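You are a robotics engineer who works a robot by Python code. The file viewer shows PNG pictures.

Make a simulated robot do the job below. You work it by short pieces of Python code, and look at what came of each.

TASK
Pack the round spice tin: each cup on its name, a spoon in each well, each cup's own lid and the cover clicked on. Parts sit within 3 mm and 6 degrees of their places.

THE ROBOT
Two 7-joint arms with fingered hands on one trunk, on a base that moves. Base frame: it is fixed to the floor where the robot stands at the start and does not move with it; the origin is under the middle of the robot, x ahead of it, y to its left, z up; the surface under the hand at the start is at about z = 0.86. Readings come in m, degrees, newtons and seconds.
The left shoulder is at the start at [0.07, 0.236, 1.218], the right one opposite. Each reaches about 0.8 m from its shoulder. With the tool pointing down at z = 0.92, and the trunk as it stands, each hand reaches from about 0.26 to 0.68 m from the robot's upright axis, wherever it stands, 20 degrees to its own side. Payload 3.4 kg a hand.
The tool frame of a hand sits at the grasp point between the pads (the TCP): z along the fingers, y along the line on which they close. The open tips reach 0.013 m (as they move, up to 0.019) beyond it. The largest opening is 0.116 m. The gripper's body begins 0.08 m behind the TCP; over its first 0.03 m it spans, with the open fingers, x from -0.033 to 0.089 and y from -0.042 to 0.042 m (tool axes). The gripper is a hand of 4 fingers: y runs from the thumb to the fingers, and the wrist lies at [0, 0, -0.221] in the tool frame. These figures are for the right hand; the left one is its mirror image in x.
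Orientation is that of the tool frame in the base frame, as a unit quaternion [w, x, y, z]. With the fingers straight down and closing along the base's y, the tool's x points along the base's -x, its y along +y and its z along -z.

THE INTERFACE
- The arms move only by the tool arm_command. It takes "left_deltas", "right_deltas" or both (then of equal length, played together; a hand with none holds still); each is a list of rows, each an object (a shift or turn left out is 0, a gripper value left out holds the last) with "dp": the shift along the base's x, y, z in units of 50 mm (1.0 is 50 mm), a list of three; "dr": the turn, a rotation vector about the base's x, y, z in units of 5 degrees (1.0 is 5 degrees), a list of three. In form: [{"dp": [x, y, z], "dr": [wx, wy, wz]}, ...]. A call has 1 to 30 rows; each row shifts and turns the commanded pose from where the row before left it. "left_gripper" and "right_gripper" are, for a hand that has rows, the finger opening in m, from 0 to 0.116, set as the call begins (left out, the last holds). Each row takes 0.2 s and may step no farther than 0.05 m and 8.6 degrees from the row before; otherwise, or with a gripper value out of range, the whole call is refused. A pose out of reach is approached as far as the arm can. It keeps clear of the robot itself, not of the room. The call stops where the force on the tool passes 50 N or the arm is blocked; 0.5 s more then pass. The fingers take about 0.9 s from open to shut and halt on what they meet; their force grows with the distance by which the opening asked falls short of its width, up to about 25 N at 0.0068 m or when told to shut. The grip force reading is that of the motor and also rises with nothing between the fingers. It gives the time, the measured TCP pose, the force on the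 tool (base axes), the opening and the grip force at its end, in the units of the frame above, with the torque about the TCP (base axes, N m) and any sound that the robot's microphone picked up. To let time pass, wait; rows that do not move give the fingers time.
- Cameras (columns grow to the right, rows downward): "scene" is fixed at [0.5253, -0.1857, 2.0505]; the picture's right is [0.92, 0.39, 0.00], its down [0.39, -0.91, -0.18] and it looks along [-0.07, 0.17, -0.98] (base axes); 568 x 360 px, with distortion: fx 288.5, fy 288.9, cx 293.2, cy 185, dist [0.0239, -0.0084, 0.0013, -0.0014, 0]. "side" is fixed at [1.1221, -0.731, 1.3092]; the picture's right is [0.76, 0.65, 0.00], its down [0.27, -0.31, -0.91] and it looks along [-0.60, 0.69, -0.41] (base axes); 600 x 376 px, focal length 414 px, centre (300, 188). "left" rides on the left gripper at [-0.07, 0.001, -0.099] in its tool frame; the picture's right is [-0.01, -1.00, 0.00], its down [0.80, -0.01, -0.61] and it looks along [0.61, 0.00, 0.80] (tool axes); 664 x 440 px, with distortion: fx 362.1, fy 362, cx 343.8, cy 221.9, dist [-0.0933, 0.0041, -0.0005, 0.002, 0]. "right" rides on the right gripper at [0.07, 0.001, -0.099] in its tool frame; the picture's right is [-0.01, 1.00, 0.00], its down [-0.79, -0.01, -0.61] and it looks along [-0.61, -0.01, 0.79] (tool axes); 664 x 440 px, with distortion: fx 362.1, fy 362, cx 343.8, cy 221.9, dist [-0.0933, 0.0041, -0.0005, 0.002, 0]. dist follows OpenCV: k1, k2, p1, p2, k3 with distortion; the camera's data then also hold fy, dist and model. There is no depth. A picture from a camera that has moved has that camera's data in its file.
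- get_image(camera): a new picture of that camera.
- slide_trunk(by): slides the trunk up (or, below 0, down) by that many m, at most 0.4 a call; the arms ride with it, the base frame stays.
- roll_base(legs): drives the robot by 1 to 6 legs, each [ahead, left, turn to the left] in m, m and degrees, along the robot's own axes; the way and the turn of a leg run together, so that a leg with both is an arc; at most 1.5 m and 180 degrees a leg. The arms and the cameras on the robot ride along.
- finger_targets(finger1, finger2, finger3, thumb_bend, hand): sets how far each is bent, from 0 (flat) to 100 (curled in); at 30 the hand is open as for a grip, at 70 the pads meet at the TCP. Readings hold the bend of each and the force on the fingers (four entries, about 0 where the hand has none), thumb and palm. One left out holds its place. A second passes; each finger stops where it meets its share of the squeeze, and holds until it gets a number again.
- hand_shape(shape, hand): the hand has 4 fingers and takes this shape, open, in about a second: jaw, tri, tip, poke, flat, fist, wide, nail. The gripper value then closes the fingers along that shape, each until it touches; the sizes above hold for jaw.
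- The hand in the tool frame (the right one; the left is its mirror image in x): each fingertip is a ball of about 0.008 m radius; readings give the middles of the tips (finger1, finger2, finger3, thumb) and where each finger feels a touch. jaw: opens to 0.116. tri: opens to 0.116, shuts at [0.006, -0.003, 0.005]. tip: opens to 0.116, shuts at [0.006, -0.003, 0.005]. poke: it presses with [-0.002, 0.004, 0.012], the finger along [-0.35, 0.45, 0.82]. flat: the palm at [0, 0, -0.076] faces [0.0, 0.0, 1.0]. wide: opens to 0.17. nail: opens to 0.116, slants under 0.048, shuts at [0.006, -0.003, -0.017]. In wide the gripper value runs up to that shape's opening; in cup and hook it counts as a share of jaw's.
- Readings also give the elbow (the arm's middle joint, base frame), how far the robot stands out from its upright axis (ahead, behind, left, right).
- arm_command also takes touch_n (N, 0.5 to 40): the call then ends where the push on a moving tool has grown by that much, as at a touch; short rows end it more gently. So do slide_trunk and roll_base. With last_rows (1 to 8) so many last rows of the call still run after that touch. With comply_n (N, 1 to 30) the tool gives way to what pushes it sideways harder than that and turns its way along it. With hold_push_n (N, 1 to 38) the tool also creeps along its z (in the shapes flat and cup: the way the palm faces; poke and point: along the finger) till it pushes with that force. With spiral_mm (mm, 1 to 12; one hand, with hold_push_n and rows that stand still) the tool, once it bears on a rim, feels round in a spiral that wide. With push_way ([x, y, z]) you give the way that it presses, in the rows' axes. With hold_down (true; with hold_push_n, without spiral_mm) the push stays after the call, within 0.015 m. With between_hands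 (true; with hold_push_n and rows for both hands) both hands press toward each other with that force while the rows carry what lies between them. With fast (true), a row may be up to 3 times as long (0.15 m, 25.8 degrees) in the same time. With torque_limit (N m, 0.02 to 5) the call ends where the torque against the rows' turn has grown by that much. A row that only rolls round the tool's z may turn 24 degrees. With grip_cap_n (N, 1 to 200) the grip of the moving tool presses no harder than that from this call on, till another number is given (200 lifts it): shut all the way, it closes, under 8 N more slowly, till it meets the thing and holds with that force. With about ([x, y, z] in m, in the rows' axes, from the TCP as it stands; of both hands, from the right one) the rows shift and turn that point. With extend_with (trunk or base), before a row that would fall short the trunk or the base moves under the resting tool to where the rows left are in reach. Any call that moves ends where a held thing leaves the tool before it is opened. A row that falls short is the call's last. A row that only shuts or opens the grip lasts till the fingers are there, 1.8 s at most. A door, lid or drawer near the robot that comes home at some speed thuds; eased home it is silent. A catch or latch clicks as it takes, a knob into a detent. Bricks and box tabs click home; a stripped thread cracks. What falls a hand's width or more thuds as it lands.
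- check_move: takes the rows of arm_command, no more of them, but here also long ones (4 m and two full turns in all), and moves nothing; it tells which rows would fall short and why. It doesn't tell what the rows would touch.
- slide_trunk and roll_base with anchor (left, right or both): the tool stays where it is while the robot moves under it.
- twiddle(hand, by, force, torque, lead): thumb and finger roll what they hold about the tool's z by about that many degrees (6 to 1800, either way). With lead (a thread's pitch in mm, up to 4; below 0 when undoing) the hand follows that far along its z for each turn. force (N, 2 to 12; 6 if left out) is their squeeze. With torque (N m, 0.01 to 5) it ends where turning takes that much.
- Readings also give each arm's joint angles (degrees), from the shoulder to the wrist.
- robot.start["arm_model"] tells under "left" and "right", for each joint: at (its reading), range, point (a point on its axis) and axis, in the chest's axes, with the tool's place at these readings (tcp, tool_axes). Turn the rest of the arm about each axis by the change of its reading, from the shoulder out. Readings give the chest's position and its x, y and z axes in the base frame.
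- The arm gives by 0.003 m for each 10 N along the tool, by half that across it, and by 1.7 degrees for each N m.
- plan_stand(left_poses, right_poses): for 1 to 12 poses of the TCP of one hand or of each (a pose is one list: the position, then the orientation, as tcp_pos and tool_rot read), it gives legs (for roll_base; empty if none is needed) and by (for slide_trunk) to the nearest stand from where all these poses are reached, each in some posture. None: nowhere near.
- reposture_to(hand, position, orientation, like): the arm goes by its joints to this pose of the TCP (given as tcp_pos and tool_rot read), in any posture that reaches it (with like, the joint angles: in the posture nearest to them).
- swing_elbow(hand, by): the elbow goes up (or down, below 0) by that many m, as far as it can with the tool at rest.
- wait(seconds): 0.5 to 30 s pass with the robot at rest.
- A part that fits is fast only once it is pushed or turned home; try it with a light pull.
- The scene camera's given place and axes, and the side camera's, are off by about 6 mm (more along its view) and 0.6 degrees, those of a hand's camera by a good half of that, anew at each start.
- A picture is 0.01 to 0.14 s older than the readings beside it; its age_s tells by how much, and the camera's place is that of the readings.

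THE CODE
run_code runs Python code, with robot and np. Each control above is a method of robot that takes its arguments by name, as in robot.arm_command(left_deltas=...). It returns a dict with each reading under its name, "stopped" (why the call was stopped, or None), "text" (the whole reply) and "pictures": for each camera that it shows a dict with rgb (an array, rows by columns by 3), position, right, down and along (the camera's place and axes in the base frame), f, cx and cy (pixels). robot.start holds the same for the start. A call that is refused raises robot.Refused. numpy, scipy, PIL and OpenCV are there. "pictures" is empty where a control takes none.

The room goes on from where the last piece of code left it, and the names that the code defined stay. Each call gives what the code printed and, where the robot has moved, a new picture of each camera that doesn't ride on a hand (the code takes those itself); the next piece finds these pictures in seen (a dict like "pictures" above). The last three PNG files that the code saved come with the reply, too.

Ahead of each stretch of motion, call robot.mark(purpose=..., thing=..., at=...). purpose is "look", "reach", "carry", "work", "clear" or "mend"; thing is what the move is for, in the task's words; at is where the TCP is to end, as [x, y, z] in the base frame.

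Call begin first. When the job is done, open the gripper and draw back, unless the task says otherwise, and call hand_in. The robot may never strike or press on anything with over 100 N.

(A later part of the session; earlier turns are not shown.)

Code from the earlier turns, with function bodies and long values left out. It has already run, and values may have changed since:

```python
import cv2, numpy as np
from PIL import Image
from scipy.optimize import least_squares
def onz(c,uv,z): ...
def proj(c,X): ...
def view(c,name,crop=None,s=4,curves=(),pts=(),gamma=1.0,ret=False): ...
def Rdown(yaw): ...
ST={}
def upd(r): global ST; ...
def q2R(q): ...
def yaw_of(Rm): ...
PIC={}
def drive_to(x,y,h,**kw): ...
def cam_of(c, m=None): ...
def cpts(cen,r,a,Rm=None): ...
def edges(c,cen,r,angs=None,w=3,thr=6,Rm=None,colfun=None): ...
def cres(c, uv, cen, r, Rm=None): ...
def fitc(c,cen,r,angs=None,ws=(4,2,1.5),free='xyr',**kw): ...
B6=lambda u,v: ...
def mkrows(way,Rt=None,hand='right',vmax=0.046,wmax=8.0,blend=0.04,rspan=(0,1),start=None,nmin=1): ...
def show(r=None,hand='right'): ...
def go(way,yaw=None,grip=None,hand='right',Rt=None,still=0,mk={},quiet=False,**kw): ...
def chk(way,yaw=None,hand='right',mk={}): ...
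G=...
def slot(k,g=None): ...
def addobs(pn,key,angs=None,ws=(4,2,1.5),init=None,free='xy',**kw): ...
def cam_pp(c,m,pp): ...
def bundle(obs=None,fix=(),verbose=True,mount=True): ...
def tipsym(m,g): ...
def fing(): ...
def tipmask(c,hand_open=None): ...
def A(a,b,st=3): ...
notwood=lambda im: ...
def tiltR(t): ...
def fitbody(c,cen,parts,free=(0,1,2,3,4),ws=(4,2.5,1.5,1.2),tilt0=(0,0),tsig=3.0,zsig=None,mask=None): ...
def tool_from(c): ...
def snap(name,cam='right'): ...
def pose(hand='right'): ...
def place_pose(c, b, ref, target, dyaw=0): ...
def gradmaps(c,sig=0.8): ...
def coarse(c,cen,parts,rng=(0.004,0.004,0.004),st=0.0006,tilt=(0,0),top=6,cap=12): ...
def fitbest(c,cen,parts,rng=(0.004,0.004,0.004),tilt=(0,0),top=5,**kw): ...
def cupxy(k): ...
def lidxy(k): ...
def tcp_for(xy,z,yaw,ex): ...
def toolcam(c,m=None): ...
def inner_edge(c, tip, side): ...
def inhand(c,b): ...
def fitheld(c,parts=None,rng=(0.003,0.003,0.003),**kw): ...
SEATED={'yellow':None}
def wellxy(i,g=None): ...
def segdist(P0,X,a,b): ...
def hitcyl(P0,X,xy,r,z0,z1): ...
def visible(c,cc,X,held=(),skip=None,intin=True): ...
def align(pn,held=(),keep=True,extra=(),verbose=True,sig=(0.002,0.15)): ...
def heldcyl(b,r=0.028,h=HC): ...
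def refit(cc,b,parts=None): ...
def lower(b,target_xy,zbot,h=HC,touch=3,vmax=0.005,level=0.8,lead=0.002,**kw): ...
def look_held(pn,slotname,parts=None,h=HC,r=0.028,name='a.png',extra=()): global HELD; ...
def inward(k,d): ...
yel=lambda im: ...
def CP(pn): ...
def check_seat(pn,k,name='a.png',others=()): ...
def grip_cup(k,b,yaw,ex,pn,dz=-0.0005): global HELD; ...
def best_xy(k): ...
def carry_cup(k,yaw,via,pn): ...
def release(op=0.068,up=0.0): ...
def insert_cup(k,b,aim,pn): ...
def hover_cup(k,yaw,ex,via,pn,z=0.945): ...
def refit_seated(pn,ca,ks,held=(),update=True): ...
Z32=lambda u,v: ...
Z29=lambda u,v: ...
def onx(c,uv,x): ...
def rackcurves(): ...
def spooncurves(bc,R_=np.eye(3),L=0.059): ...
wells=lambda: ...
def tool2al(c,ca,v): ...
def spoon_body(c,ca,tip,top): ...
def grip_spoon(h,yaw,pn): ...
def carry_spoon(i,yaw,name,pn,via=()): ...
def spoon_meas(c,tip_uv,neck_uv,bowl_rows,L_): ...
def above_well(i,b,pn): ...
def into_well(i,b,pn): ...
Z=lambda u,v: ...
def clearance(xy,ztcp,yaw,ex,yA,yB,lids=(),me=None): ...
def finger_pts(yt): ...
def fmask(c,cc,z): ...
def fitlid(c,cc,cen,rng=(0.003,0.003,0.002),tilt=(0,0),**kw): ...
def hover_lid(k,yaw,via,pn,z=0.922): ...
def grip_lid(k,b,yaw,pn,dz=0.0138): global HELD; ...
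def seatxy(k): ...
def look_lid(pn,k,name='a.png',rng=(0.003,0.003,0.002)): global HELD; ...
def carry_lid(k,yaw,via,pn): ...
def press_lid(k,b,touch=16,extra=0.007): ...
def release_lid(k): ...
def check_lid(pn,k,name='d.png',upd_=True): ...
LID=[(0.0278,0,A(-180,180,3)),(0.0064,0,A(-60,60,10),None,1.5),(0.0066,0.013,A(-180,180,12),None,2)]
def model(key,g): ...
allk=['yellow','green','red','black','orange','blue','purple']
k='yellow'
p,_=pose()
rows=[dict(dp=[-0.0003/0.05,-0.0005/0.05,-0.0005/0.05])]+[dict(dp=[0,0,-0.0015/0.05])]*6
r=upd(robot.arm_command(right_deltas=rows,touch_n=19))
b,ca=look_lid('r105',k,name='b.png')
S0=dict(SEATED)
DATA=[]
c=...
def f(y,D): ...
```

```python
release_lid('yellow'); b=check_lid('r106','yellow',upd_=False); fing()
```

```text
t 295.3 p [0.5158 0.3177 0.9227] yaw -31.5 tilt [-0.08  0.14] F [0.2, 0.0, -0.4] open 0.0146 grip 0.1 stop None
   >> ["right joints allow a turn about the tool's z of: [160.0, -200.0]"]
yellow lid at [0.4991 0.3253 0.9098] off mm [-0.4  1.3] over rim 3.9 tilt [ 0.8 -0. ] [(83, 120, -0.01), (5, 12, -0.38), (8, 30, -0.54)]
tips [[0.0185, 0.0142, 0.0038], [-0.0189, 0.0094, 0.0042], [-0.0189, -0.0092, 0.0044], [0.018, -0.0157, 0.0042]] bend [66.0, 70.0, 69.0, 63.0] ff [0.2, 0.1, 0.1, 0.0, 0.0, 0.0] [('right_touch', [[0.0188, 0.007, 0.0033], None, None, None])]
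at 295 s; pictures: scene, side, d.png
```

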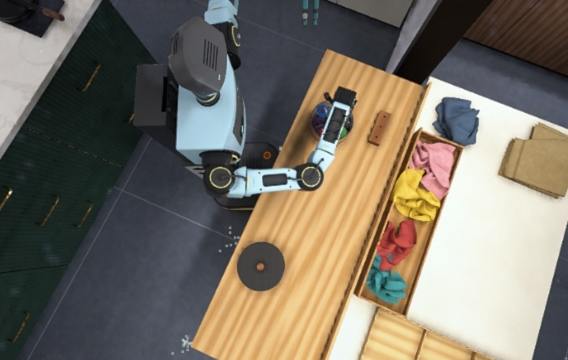

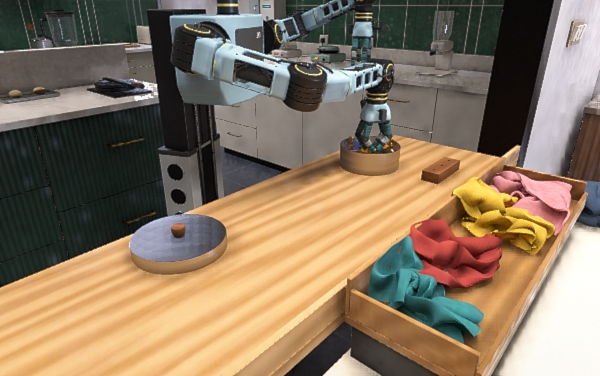

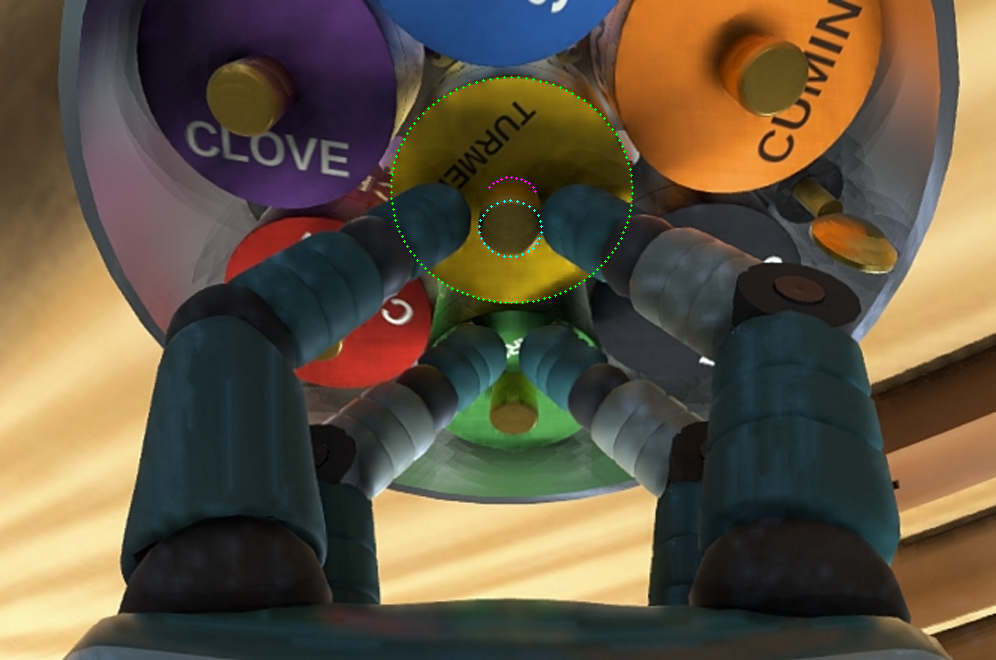

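```python
p,_=pose()
go([[p[0],p[1],0.96],[p[0]+0.02,p[1]-0.02,1.0]],mk=dict(vmax=0.028,blend=0.015))
c=snap('r107'); ca,E=align('r107',extra=[('slid',j) for j in SEATED],keep=False)
view(ca,'a.png',(120,0,560,300),3,gamma=0.8)
for j in allk:
    cen=np.r_[seatxy(j),G['zslid']]; fm=fmask(c,ca,cen[2])
    def mask(e):
        X=onz(ca,e,cen[2]).reshape(-1,3); P0=ca['position']; t=(G['ztin']-P0[2])/(X[:,2]-P0[2]); Q=P0+(X-P0)*t[:,None]
        return fm(e)&(np.linalg.norm(Q[:,:2]-slot('yellow'),axis=1)<G['rtin']-0.004)
    try:
        b=fitbody(ca,cen,LID,ws=(2.5,2,1.5,1.2),mask=mask,tsig=2)
        print(j,((b['top'][:2]-slot(j))*1e3).round(1),'over rim %.1f'%((b['top'][2]-G['zseat'])*1e3),np.degrees(b['tilt']).round(1),b['q'])
    except Exception as e: print(j,e)
```

```text
t 296.6 p [0.5372 0.2968 1.0002] yaw -31.5 tilt [-0.16  0.28] F [0.0, 0.0, 1.4] open 0.0171 grip 0.0 stop None
   >> ["right joints allow a turn about the tool's z of: [140.0, -200.0]"]
r107 align mm [ 0.13 -0.31  0.63] deg [ 0.04 -0.02  0.02] [('tin', 87, 87, -0.09), ('yellow', 34, 65, 0.59), ('purple', 26, 28, 0.06), ('orange', 19, 19, -0.36), ('black', 62, 85, 0.3), ('green', 66, 68, -0.02), ('red', 71, 92, 0.27)]
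yellow [-0.2  1.5] over rim 3.9 [-0.3 -1.9] [(67, 120, 0.0), (5, 12, -0.01), (18, 30, 0.39)]
green [0.5 0. ] over rim 2.3 [ 0.  -0.8] [(84, 120, 0.0), (12, 12, 0.19), (21, 30, 0.11)]
red [0.3 1.1] over rim 4.2 [ 0.1 -1.2] [(101, 120, -0.0), (9, 12, -0.04), (25, 30, -0.16)]
black [-1.8 -0.2] over rim 4.4 [ 0.5 -0.7] [(105, 120, -0.0), (8, 12, -0.32), (28, 30, 0.29)]
orange [-1.8  0.8] over rim 6.5 [0. 0.] [(18, 120, 0.01), (0, 12, None), (0, 30, None)]
blue [-1.   0.2] over rim 2.6 [0. 0.] [(0, 120, None), (0, 12, None), (0, 30, None)]
purple [-0.1  0.8] over rim 6.7 [-0.1 -0.1] [(27, 120, -0.03), (0, 12, None), (0, 30, None)]
at 297 s; pictures: scene, side, a.png
```

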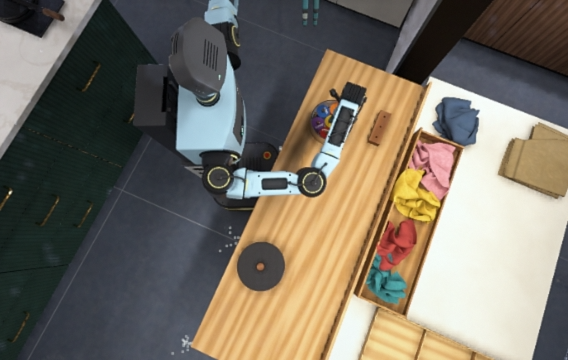

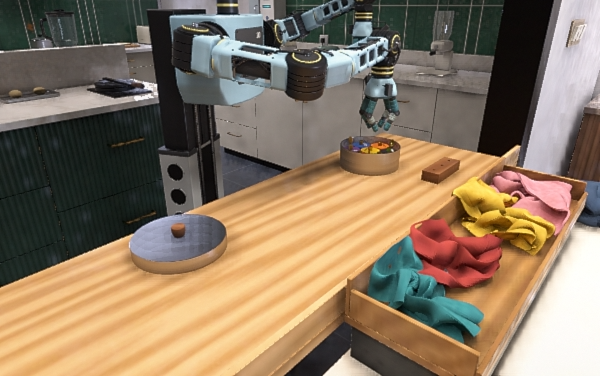

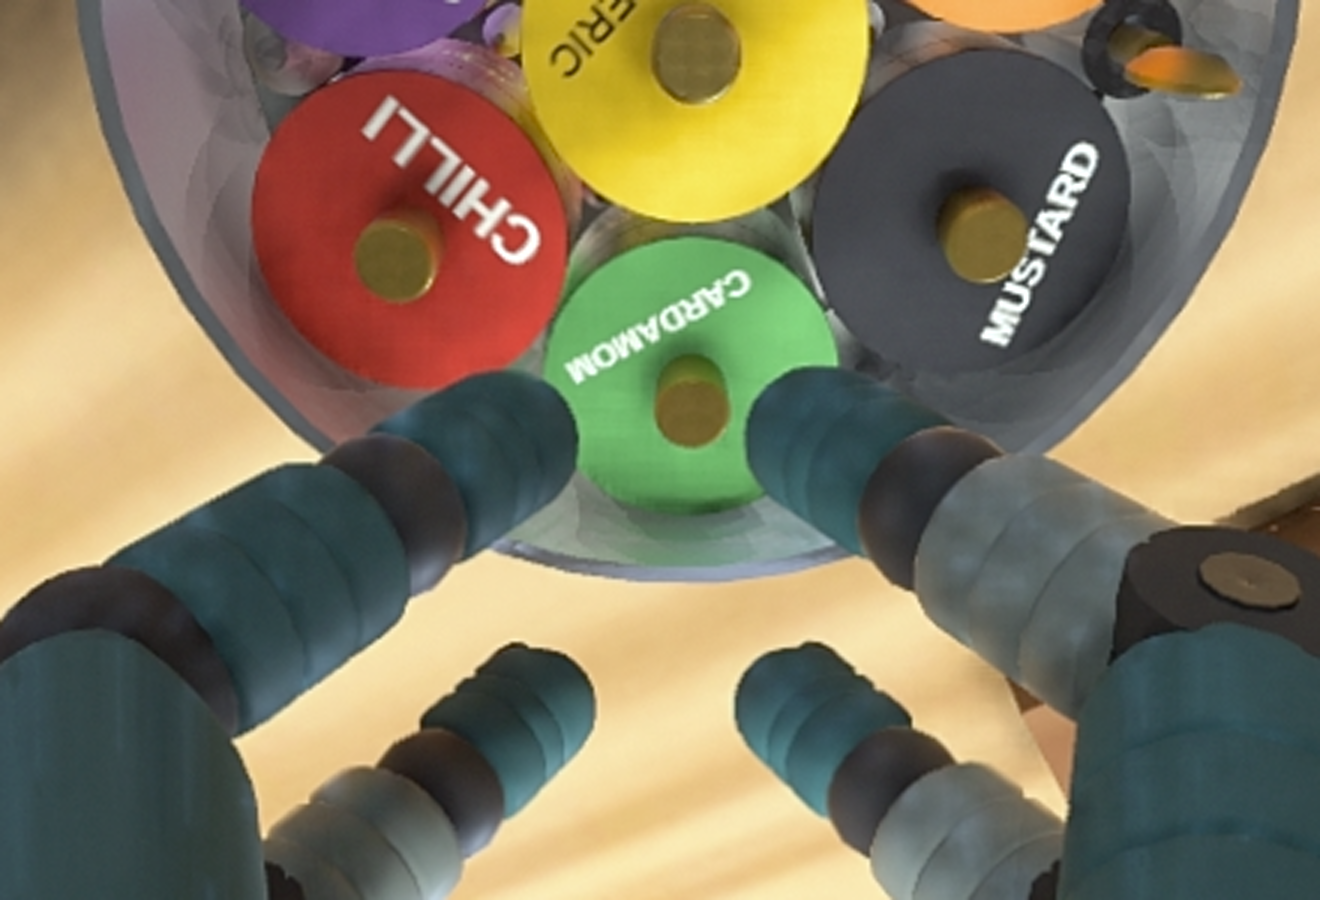

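```python
cl=snap('l108','left'); Image.fromarray(cl['rgb']).resize((1328,880)).save('a.png')
sd=snap('s108','side'); view(sd,'b.png',(120,200,240,285),9)
sc=snap('c108','scene'); view(sc,'c.png',(225,230,295,300),12)
print(cl['position'],cl['along'])
```

```text
[0.3307 0.6448 1.2233] [-0.553  -0.2559 -0.7929]
at 297 s; pictures: a.png, b.png, c.png
```

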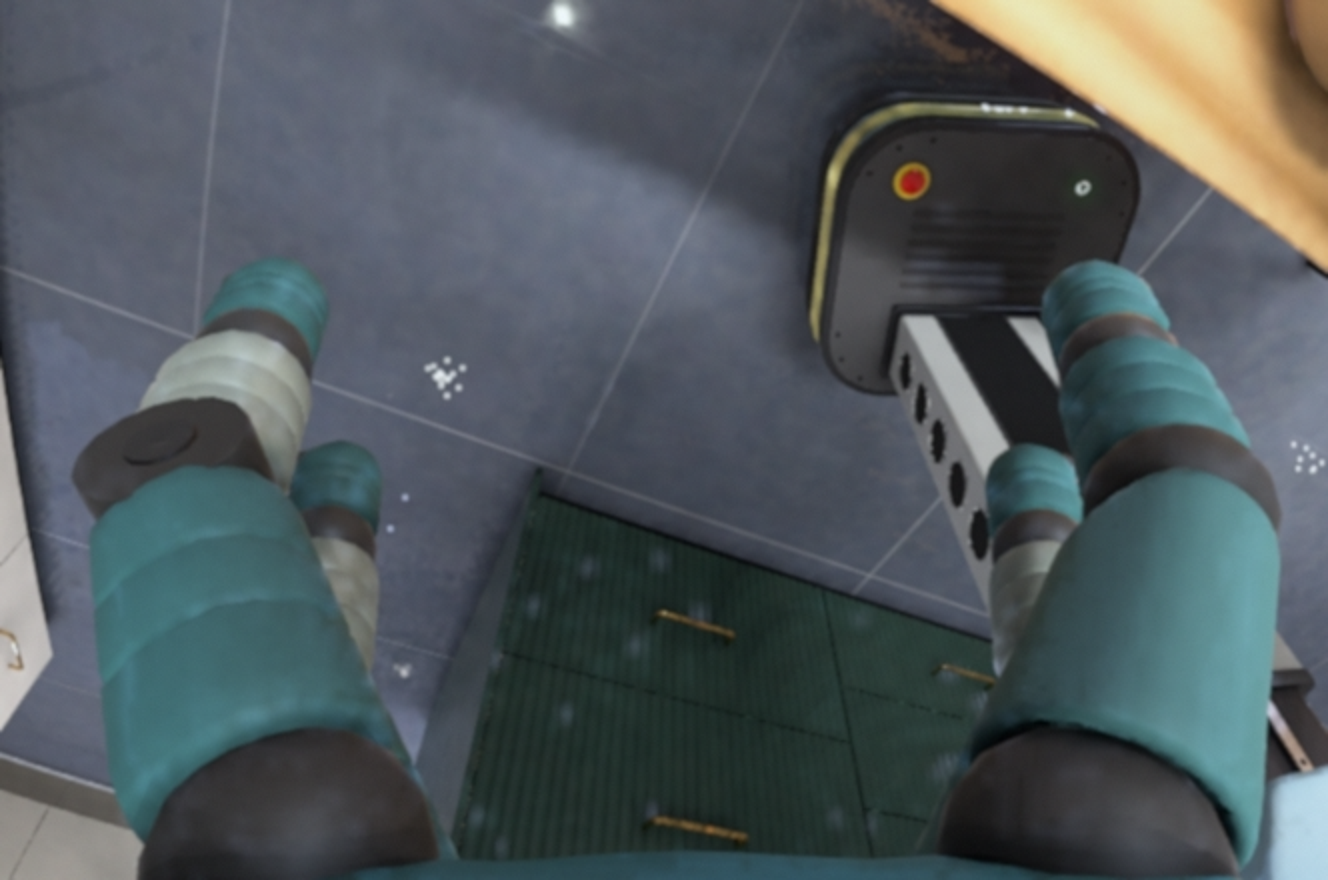

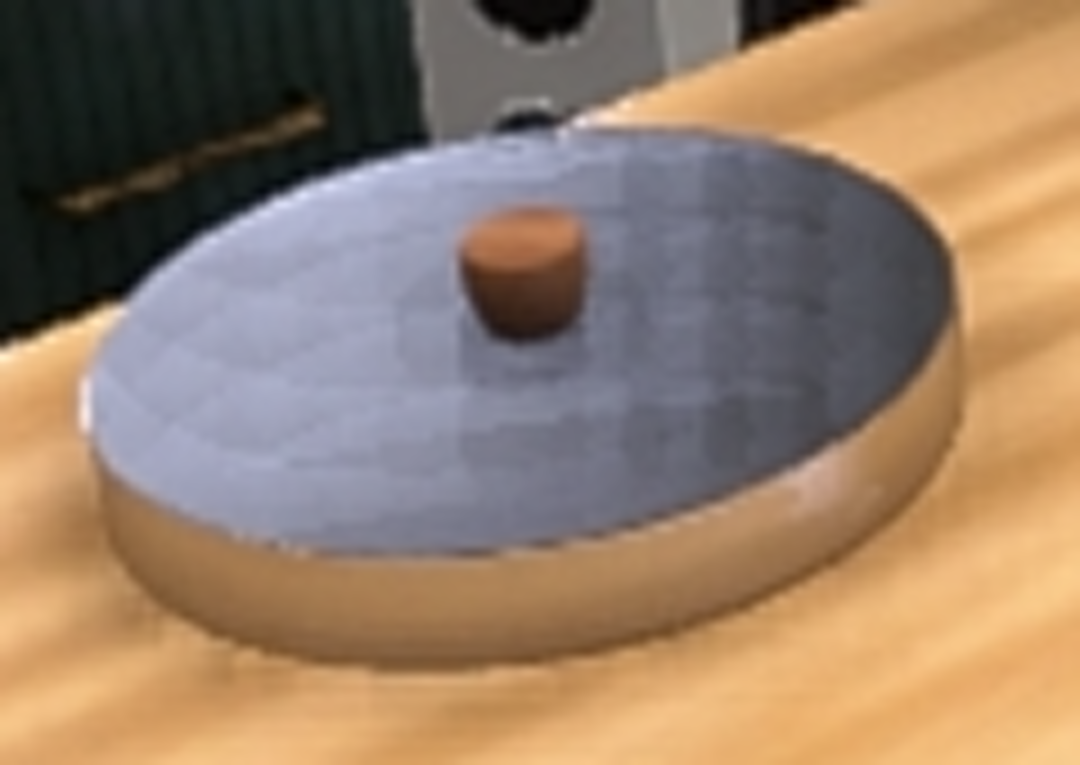

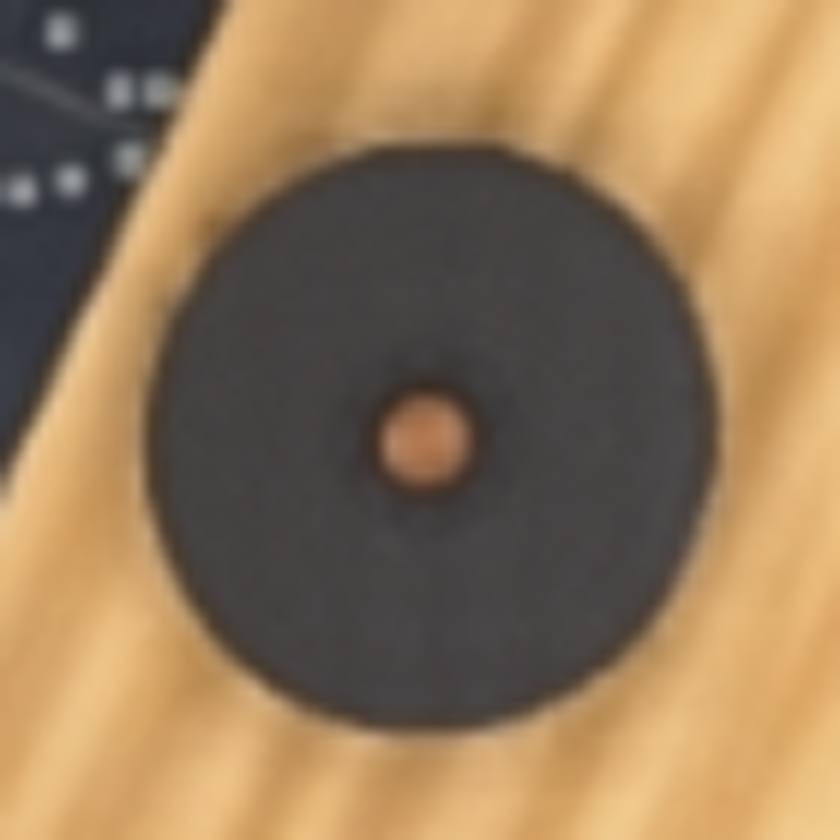

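```python
tg=tcp_for((0.46,-0.335),0.955,-31,0.019)
chk([[0.55,-0.1,0.985],tg],-31,mk=dict(blend=0.15,vmax=0.044))
chk([[0.55,-0.1,0.985],tg,tg-[0,0,0.057]],-31,mk=dict(blend=0.15,vmax=0.044))
c=PIC['r102']; cc=cam_of(c)
cen=c['tcp']+c['Rt']@[0.019,0,0.014]
view(cc,'a.png',None,2,curves=[cpts(cen,0.0935,A(0,360,1)),cpts(cen-[0,0,0.026],0.0935,A(0,360,1))])
```

```text
17 every row is in reach
right fingertips at the last pose, as now bent (base frame): [[0.468, -0.319, 0.948], [0.5, -0.34, 0.949], [0.483, -0.368, 0.948], [0.451, -0.349, 0.948]]
18 every row is in reach
right fingertips at the last pose, as now bent (base frame): [[0.468, -0.32, 0.891], [0.5, -0.34, 0.892], [0.483, -0.368, 0.891], [0.451, -0.349, 0.891]]
at 297 s; pictures: scene, side, a.png
```

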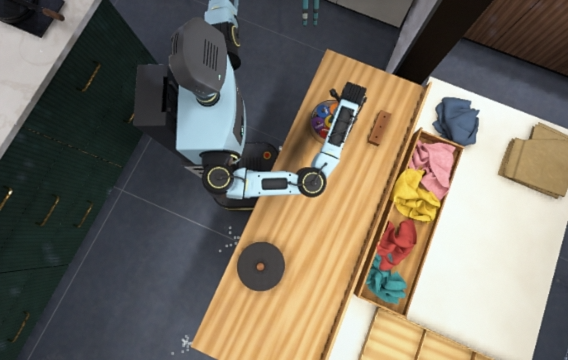

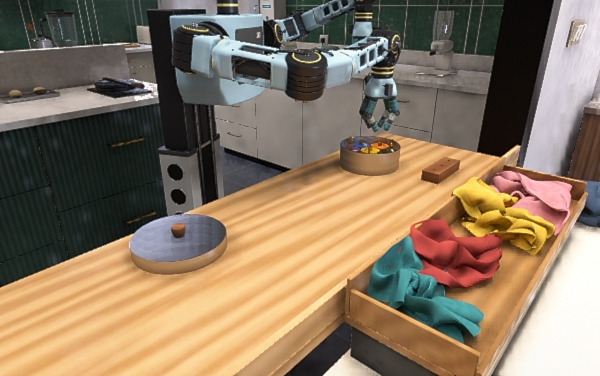

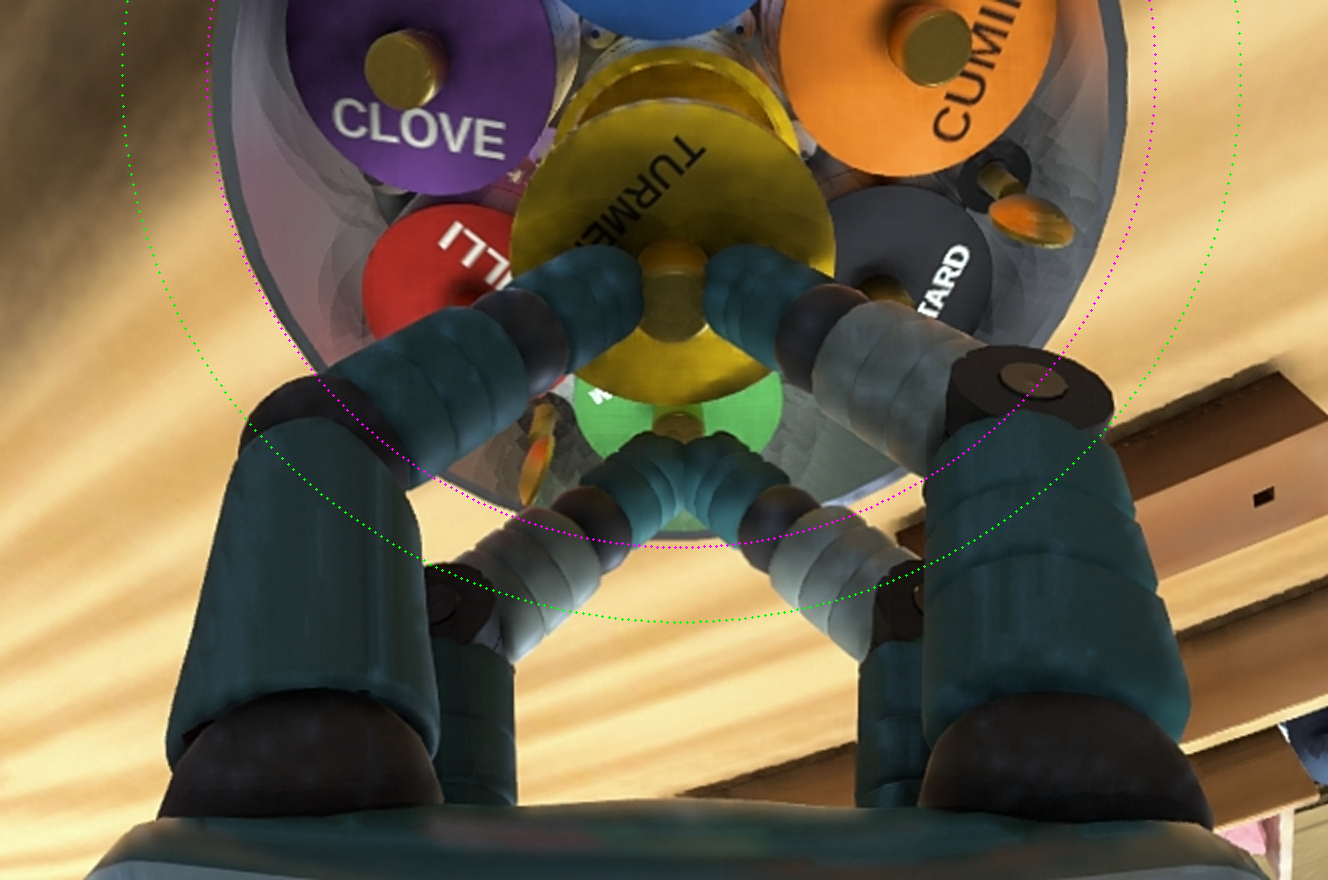

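```python
tg=tcp_for((0.46,-0.335),0.950,-31.5,0.019)
robot.mark(purpose='reach',thing='the cover',at=[tg[0],tg[1],0.90])
go([[0.55,-0.1,0.985],tg],-31.5,grip=0.046,mk=dict(blend=0.15,vmax=0.044)); print(ST['right_joint angles'])
c=snap('r109'); cc=cam_of(c)
view(cc,'a.png',None,2,curves=[cpts(np.array([0.46,-0.335,0.887]),0.0935,A(0,360,2)),cpts(np.array([0.46,-0.335,0.907]),0.013,A(0,360,10))])
```

```text
t 301.4 p [ 0.477  -0.3431  0.9475] yaw -31.3 tilt [0.25 0.05] F [-0.9, -0.3, -0.2] open 0.0451 grip 0.0 stop None
   >> ["right joints allow a turn about the tool's z of: [220.0, -120.0]"]
[63.5, 137.8, -90.0, 126.8, 95.4, -63.8, -46.8]
at 301 s; pictures: scene, side, a.png
```

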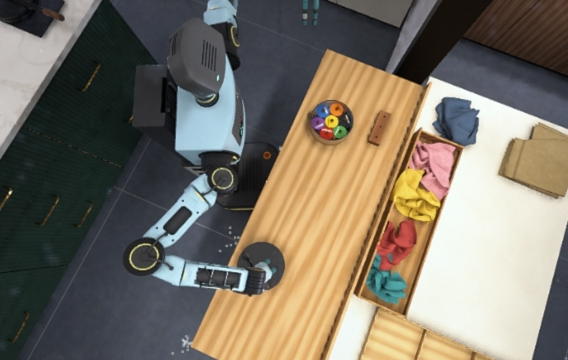

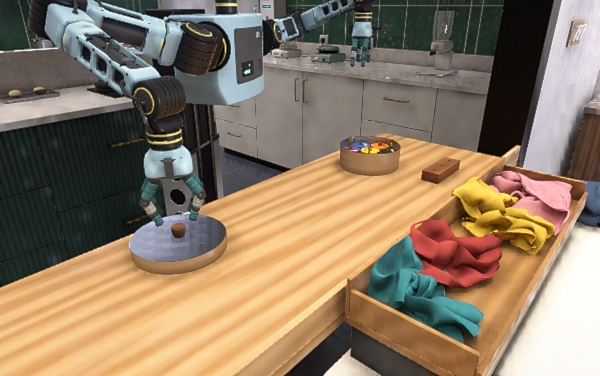

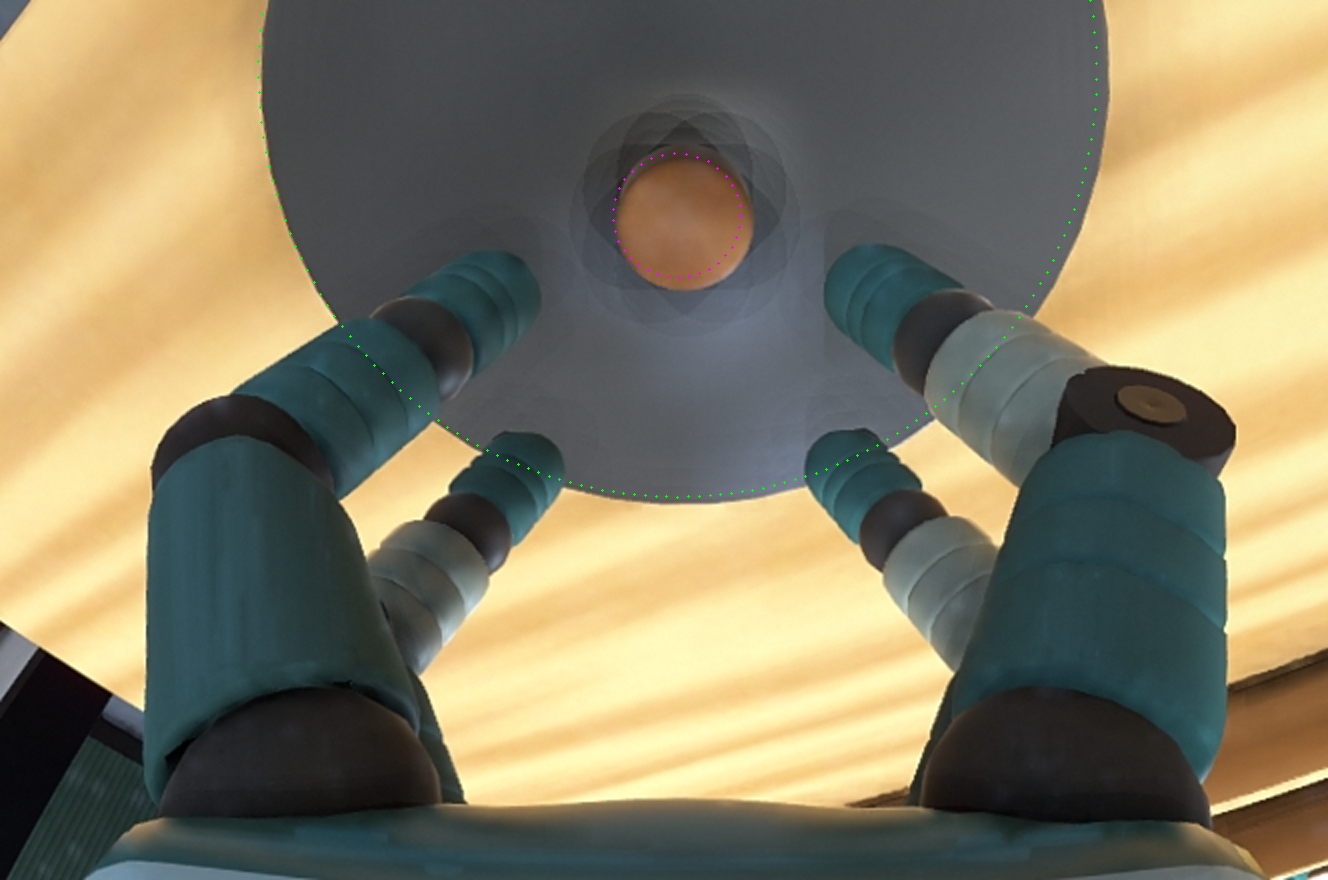

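```python
cen0=np.array([0.462,-0.335,0.887]); vis=[]
for n,c in PIC.items():
    if 'tcp' not in c: continue
    cc=cam_of(c); X=cpts(cen0,0.0935,A(0,360,5)); d=(X-cc['position'])@cc['along']
    if (d<0.03).any(): continue
    u=proj(cc,X); ang=np.degrees(np.arccos(d/np.linalg.norm(X-cc['position'],axis=1)))
    ok=(u[:,0]>3)&(u[:,0]<660)&(u[:,1]>3)&(u[:,1]<400)&(ang<55)
    if ok.sum()>20: vis.append(n); print(n,ok.sum(),cc['position'].round(3))
ims=[]
for n in vis[-9:]:
    cc=cam_of(PIC[n]); a=view(cc,None,None,0.75,curves=[cpts(cen0,0.0935,A(0,360,4))],ret=True); cv2.putText(a,n,(5,20),0,0.7,(255,0,0),2); ims.append(a)
while len(ims)%3: ims.append(np.zeros_like(ims[0]))
Image.fromarray(np.vstack([np.hstack(ims[i:i+3]) for i in range(0,len(ims),3)])).save('a.png')
```

```text
r0 63 [0.277 0.018 1.284]
r81 28 [ 0.799 -0.379  1.026]
r87 29 [ 0.795 -0.253  1.025]
r109 46 [ 0.416 -0.306  1.051]
at 301 s; pictures: a.png
```

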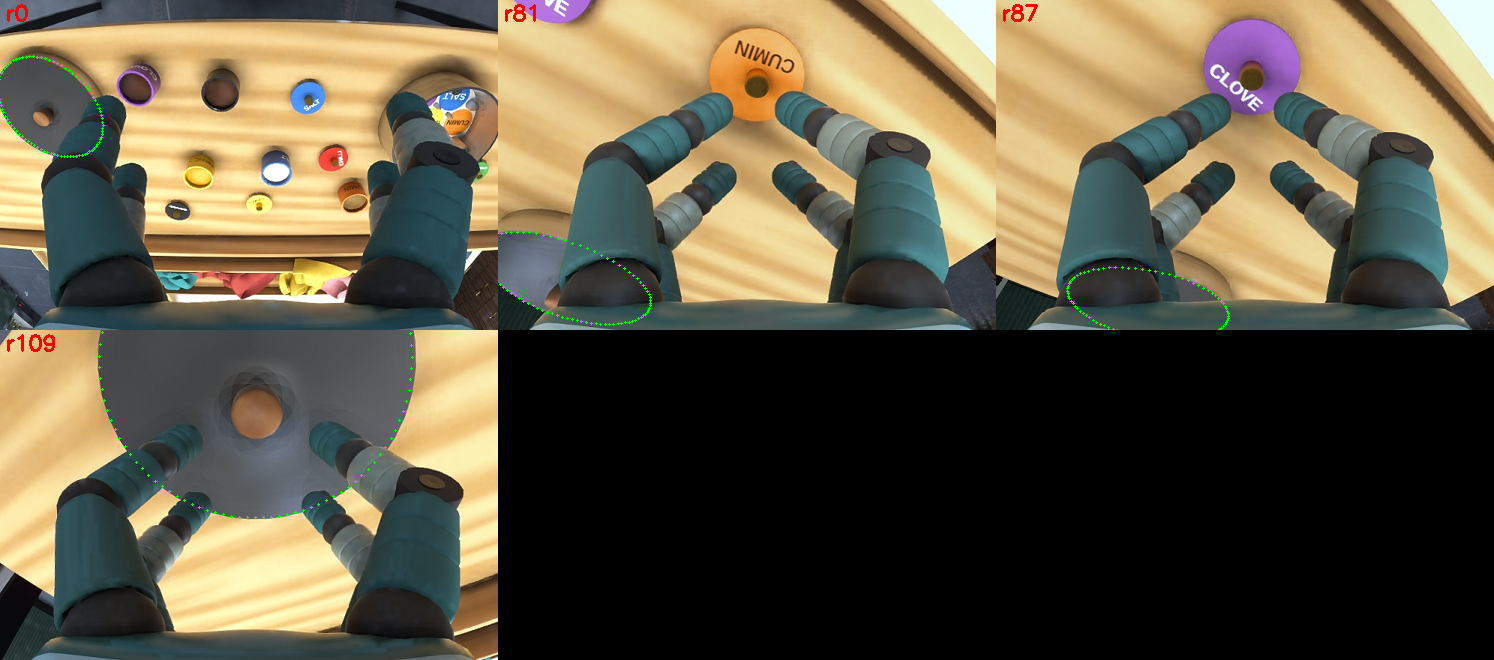

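```python
def cov_edges(n,cen,r,w,angs=None,colfun=notwood,Rm=None,cc=None):
    c=PIC[n]; cc=cam_of(c) if cc is None else cc; a=A(0,360,1) if angs is None else angs
    X=cpts(cen,r,a,Rm); d=(X-cc['position'])@cc['along']; ang=np.degrees(np.arccos(d/np.linalg.norm(X-cc['position'],axis=1)))
    u=proj(cc,X); ok=(u[:,1]<392)&(ang<55)&visible(c,cc,X,intin=False)
    return edges(cc,cen,r,a[ok],w,thr=3,colfun=colfun,Rm=Rm)
x=np.array([0.4625,-0.3345,0.887,0.0945])
for w in (5,3,2):
    D=[(n,cam_of(PIC[n]),cov_edges(n,x[:3],x[3],w)) for n in ('r0','r81','r87','r109')]
    s=least_squares(lambda y:np.concatenate([cres(cc,e,y[:3],y[3]) for n,cc,e in D if len(e)]),x,loss='cauchy',f_scale=0.5,x_scale=1e-3); x=s.x
print(x,[(n,len(e),np.round(np.percentile(cres(cc,e,x[:3],x[3]),[10,50,90]),2)) for n,cc,e in D if len(e)])
COV=x.copy()
cc=cam_of(PIC['r109']); red=lambda im: im[...,0]-im[...,2]
for zk in (0.905,0.907,0.909,0.911):
    y=np.r_[onz(cc,np.array([[342.3,112]]),zk)[:2],0.014]
    for w in (3,2):
        e=edges(cc,np.r_[y[:2],zk],y[2],A(-31-110,-31+110,4),w,thr=3,colfun=red)
        s=least_squares(lambda v:cres(cc,e,np.r_[v[:2],zk],v[2]),y,loss='cauchy',f_scale=0.4,x_scale=1e-3); y=s.x
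    print(zk,y,((y[:2]-x[:2])*1e3).round(2),np.std(s.fun).round(2))
view(cc,'a.png',(280,50,410,170),8,gamma=0.8)
view(cam_of(PIC['r81']),'b.png',(0,260,130,430),6,gamma=0.8,curves=[cpts(x[:3],x[3],A(0,360,2)),cpts(np.r_[x[:2],0.8605],x[3],A(0,360,2))])
```

```text
[ 0.4622 -0.3343  0.8878  0.0945] [('r0', 141, array([-1.56, -0.57,  0.97])), ('r81', 37, array([-0.8 , -0.18,  0.06])), ('r87', 23, array([0.59, 0.85, 1.  ])), ('r109', 134, array([-0.39,  0.  ,  0.36]))]
0.905 [ 0.4631 -0.335   0.0142] [ 0.86 -0.67] 0.1
0.907 [ 0.4625 -0.3346  0.014 ] [ 0.21 -0.28] 0.1
0.909 [ 0.4618 -0.3342  0.0138] [-0.44  0.11] 0.1
0.911 [ 0.4612 -0.3338  0.0136] [-1.09  0.5 ] 0.1
at 301 s; pictures: a.png, b.png
```

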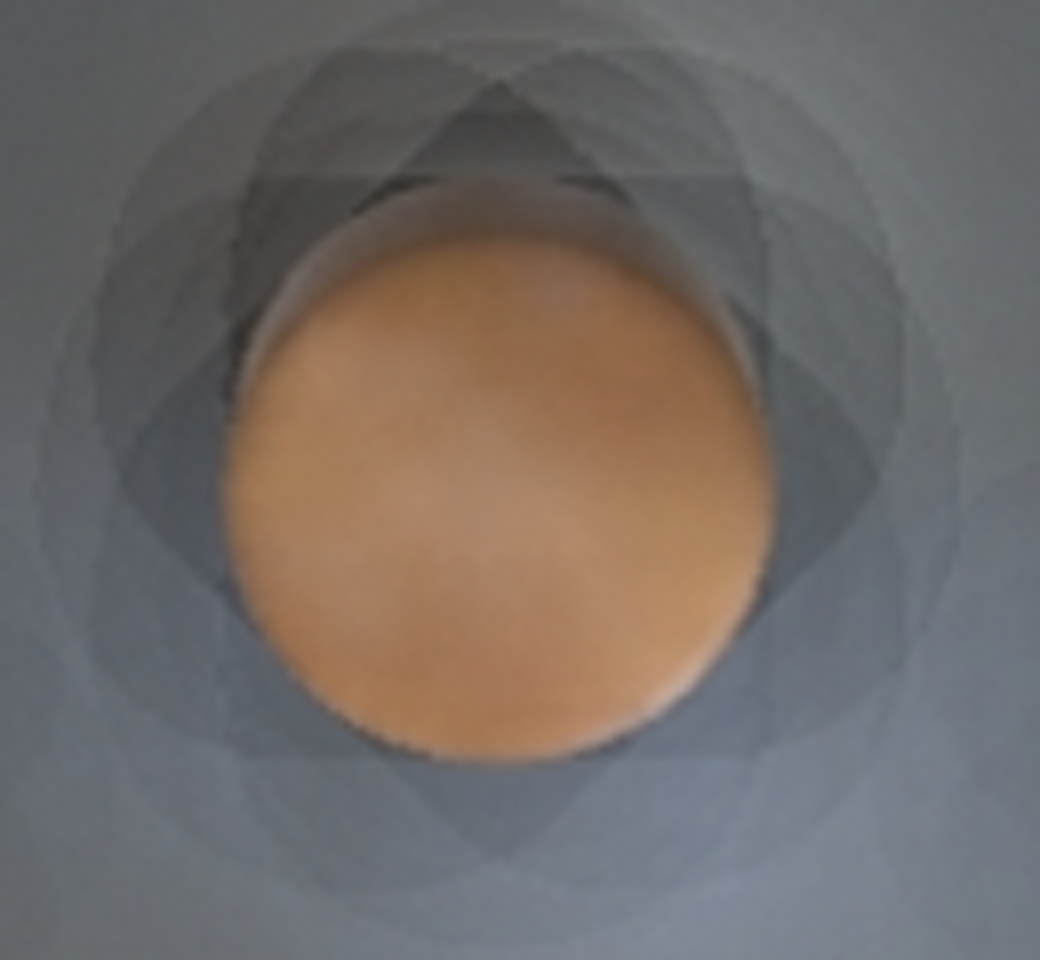

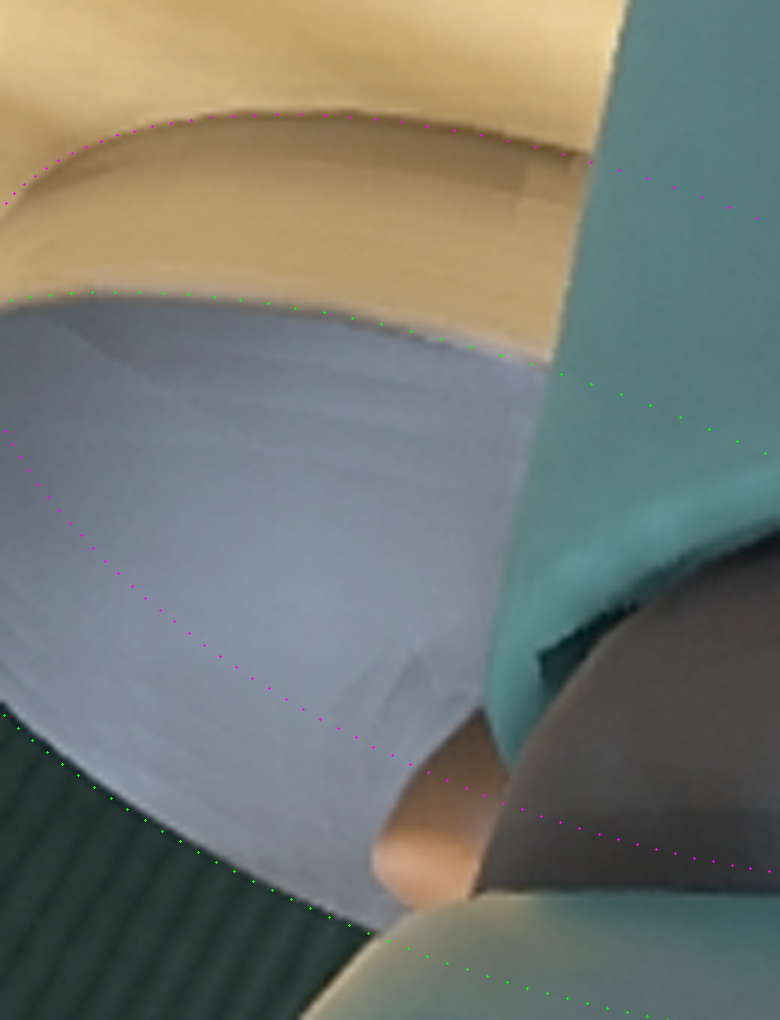

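```python
RCOV=0.0945
def fitcov(n,cen,tilt=(0,0),ws=(5,3,2,1.5),cc=None,tsig=2.0):
    c=PIC[n]; cc=cam_of(c) if cc is None else cc; x=np.r_[cen,tilt].astype(float); t0=np.array(tilt,float)
    dcam=cc['position']-x[:3]; a0=np.degrees(np.arctan2(dcam[1],dcam[0]))
    for w in ws:
        Rm=tiltR(x[3:]); e1=cov_edges(n,x[:3],RCOV,w,Rm=Rm,cc=cc)
        kc=x[:3]+Rm@[0,0,0.0199]; e2=edges(cc,kc,0.01393,a0+180+A(-100,100,4),min(w,3),thr=3,colfun=red,Rm=Rm)
        if len(e2): e2=e2[fmask(c,cc,kc[2])(e2)]
        def f(y,split=False):
            R_=tiltR(y[3:]); o=[cres(cc,e1,y[:3],RCOV,R_),cres(cc,e2,y[:3]+R_@[0,0,0.0199],0.01393,R_) if len(e2) else np.zeros(0)]
            return o if split else np.concatenate(o+[np.degrees(y[3:]-t0)/tsig*0.3])
        x=least_squares(f,x,loss='cauchy',f_scale=0.4,x_scale=[1e-3]*3+[1e-2]*2).x
    o=f(x,True); Rm=tiltR(x[3:])
    return dict(top=x[:3],R=Rm,tilt=x[3:],q=[(int((np.abs(e)<0.7).sum()),len(e)) for e in o],cv=[cpts(x[:3],RCOV,A(0,360,2),Rm),cpts(x[:3]+Rm@[0,0,0.0199],0.01393,A(0,360,10),Rm)])
b=fitcov('r109',COV[:3]); print(b['top'],np.degrees(b['tilt']),b['q'])
yaw=-31.5; tg=np.r_[COV[:2],COV[2]+0.0158]-Rdown(yaw)@[0.019,0.0,0]
go([tg+[0,0,0.022],tg],yaw,mk=dict(vmax=0.014,blend=0.008))
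c=snap('r110'); b=fitcov('r110',COV[:3],ws=(8,5,3,2,1.5)); e=c['Rt'].T@(b['top']-c['tcp']); print(b['top'],np.degrees(b['tilt']),b['q'],'in tool',(e*1e3).round(1))
view(cam_of(c),'a.png',None,2,curves=b['cv']); fing()
```

```text
[ 0.4622 -0.3344  0.8879] [0.2226 0.1688] [(134, 134), (50, 50)]
t 302.8 p [ 0.4785 -0.3453  0.903 ] yaw -31.7 tilt [0.17 0.19] F [-0.4, 0.6, -0.4] open 0.0451 grip 0.0 stop None
   >> ["right joints allow a turn about the tool's z of: [210.0, -120.0]"]
[ 0.4625 -0.3345  0.8872] [0.1747 0.1708] [(133, 133), (47, 50)] in tool [18.7  1.2 15.6]
tips [[0.019, 0.0317, 0.0054], [-0.0189, 0.0311, 0.0045], [-0.0189, -0.0316, 0.0046], [0.0181, -0.0315, 0.0051]] bend [54.0, 54.0, 54.0, 54.0] ff [0.0, 0.1, 0.0, 0.1, 0.0, 0.0] [('right_touch', [[0.0188, 0.007, 0.0033], None, None, None])]
at 303 s; pictures: scene, side, a.png
```

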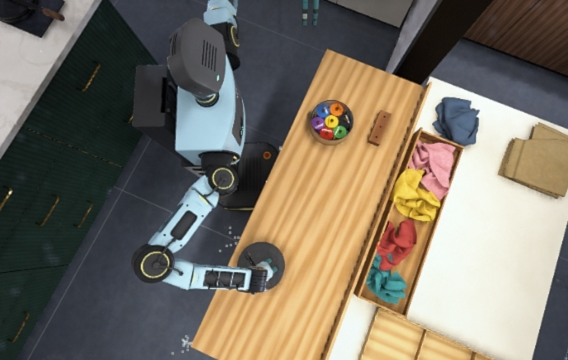

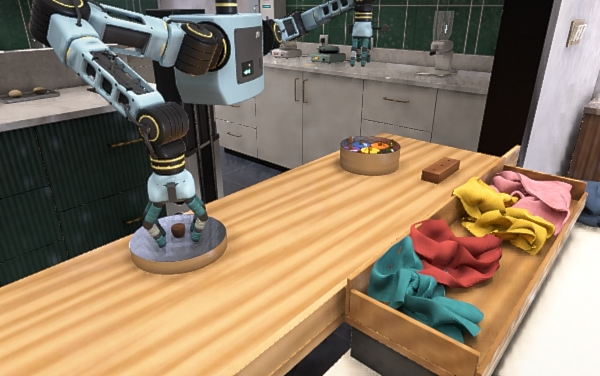

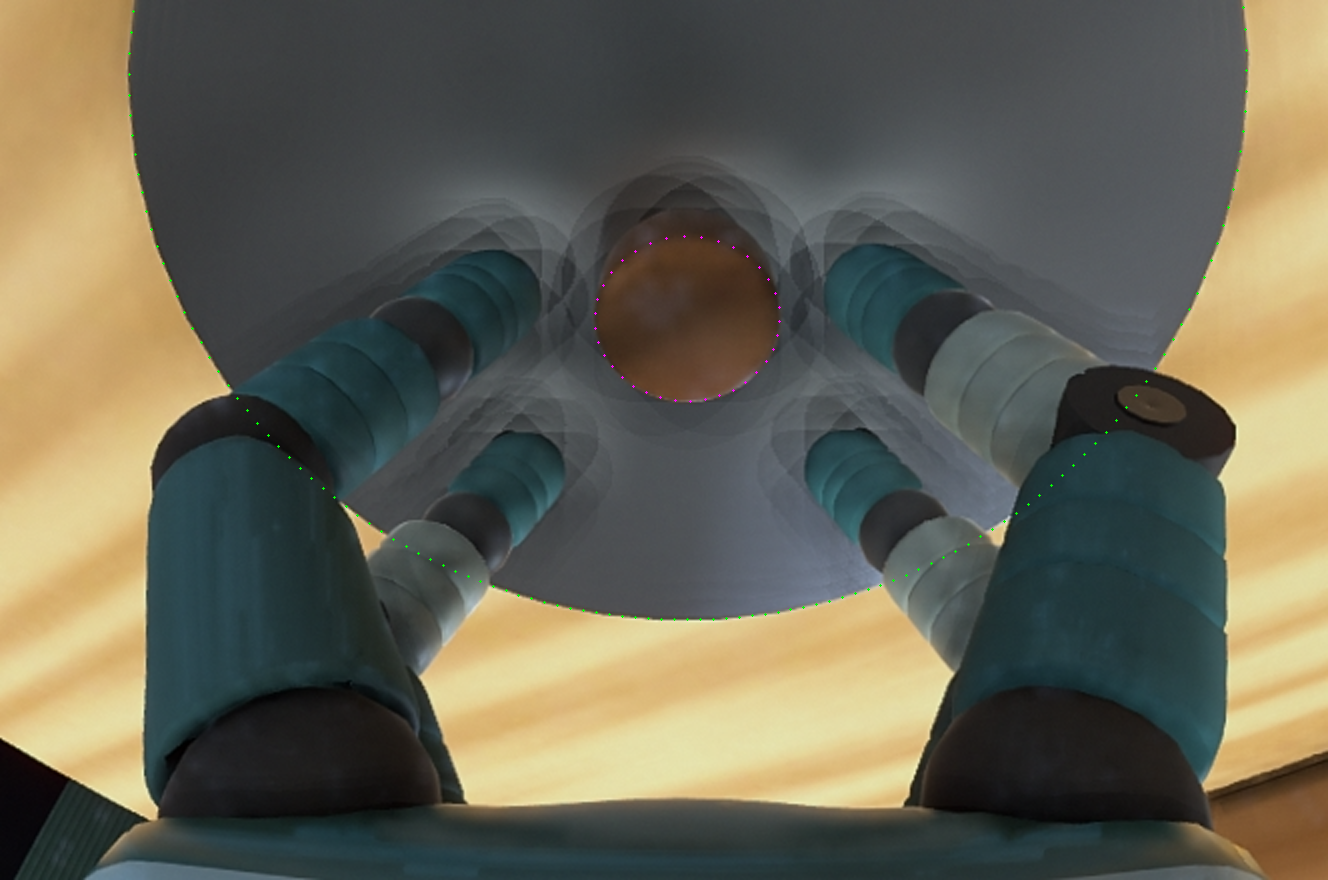

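```python
d=c['Rt']@((e-[0.0187,0.0004,0.0138])*0.8)
r=upd(robot.arm_command(right_deltas=[dict(dp=(d/0.05).tolist())]+[dict(dp=[0,0,0])]*4,right_gripper=0.0,grip_cap_n=22)); show(r); fing()
c=snap('r111'); b=fitcov('r111',b['top'],ws=(8,5,3,2,1.5)); HELD=inhand(c,b); print(b['top'],np.degrees(b['tilt']),b['q'],'in tool',(HELD[0]*1e3).round(1))
view(cam_of(c),'a.png',None,2,curves=b['cv'])
```

```text
t 304.3 p [ 0.478  -0.3446  0.9032] yaw -31.7 tilt [-0.03 -0.11] F [0.5, -1.0, 3.5] open 0.0179 grip 0.0 stop None
   >> ["right joints allow a turn about the tool's z of: [210.0, -120.0]"]
tips [[0.019, 0.0213, 0.005], [-0.0181, 0.0107, 0.0053], [-0.019, -0.0121, 0.005], [0.018, -0.0197, 0.0051]] bend [61.0, 68.0, 67.0, 62.0] ff [2.2, 0.1, 0.0, 0.0, 3.8, 0.0] [('right_touch', [[0.0188, 0.0212, 0.012], None, None, [0.0195, -0.0191, 0.0107]])]
[ 0.4631 -0.3343  0.8876] [0.2118 0.1792] [(116, 116), (41, 41)] in tool [18.5  0.6 15.6]
at 304 s; pictures: scene, side, a.png
```

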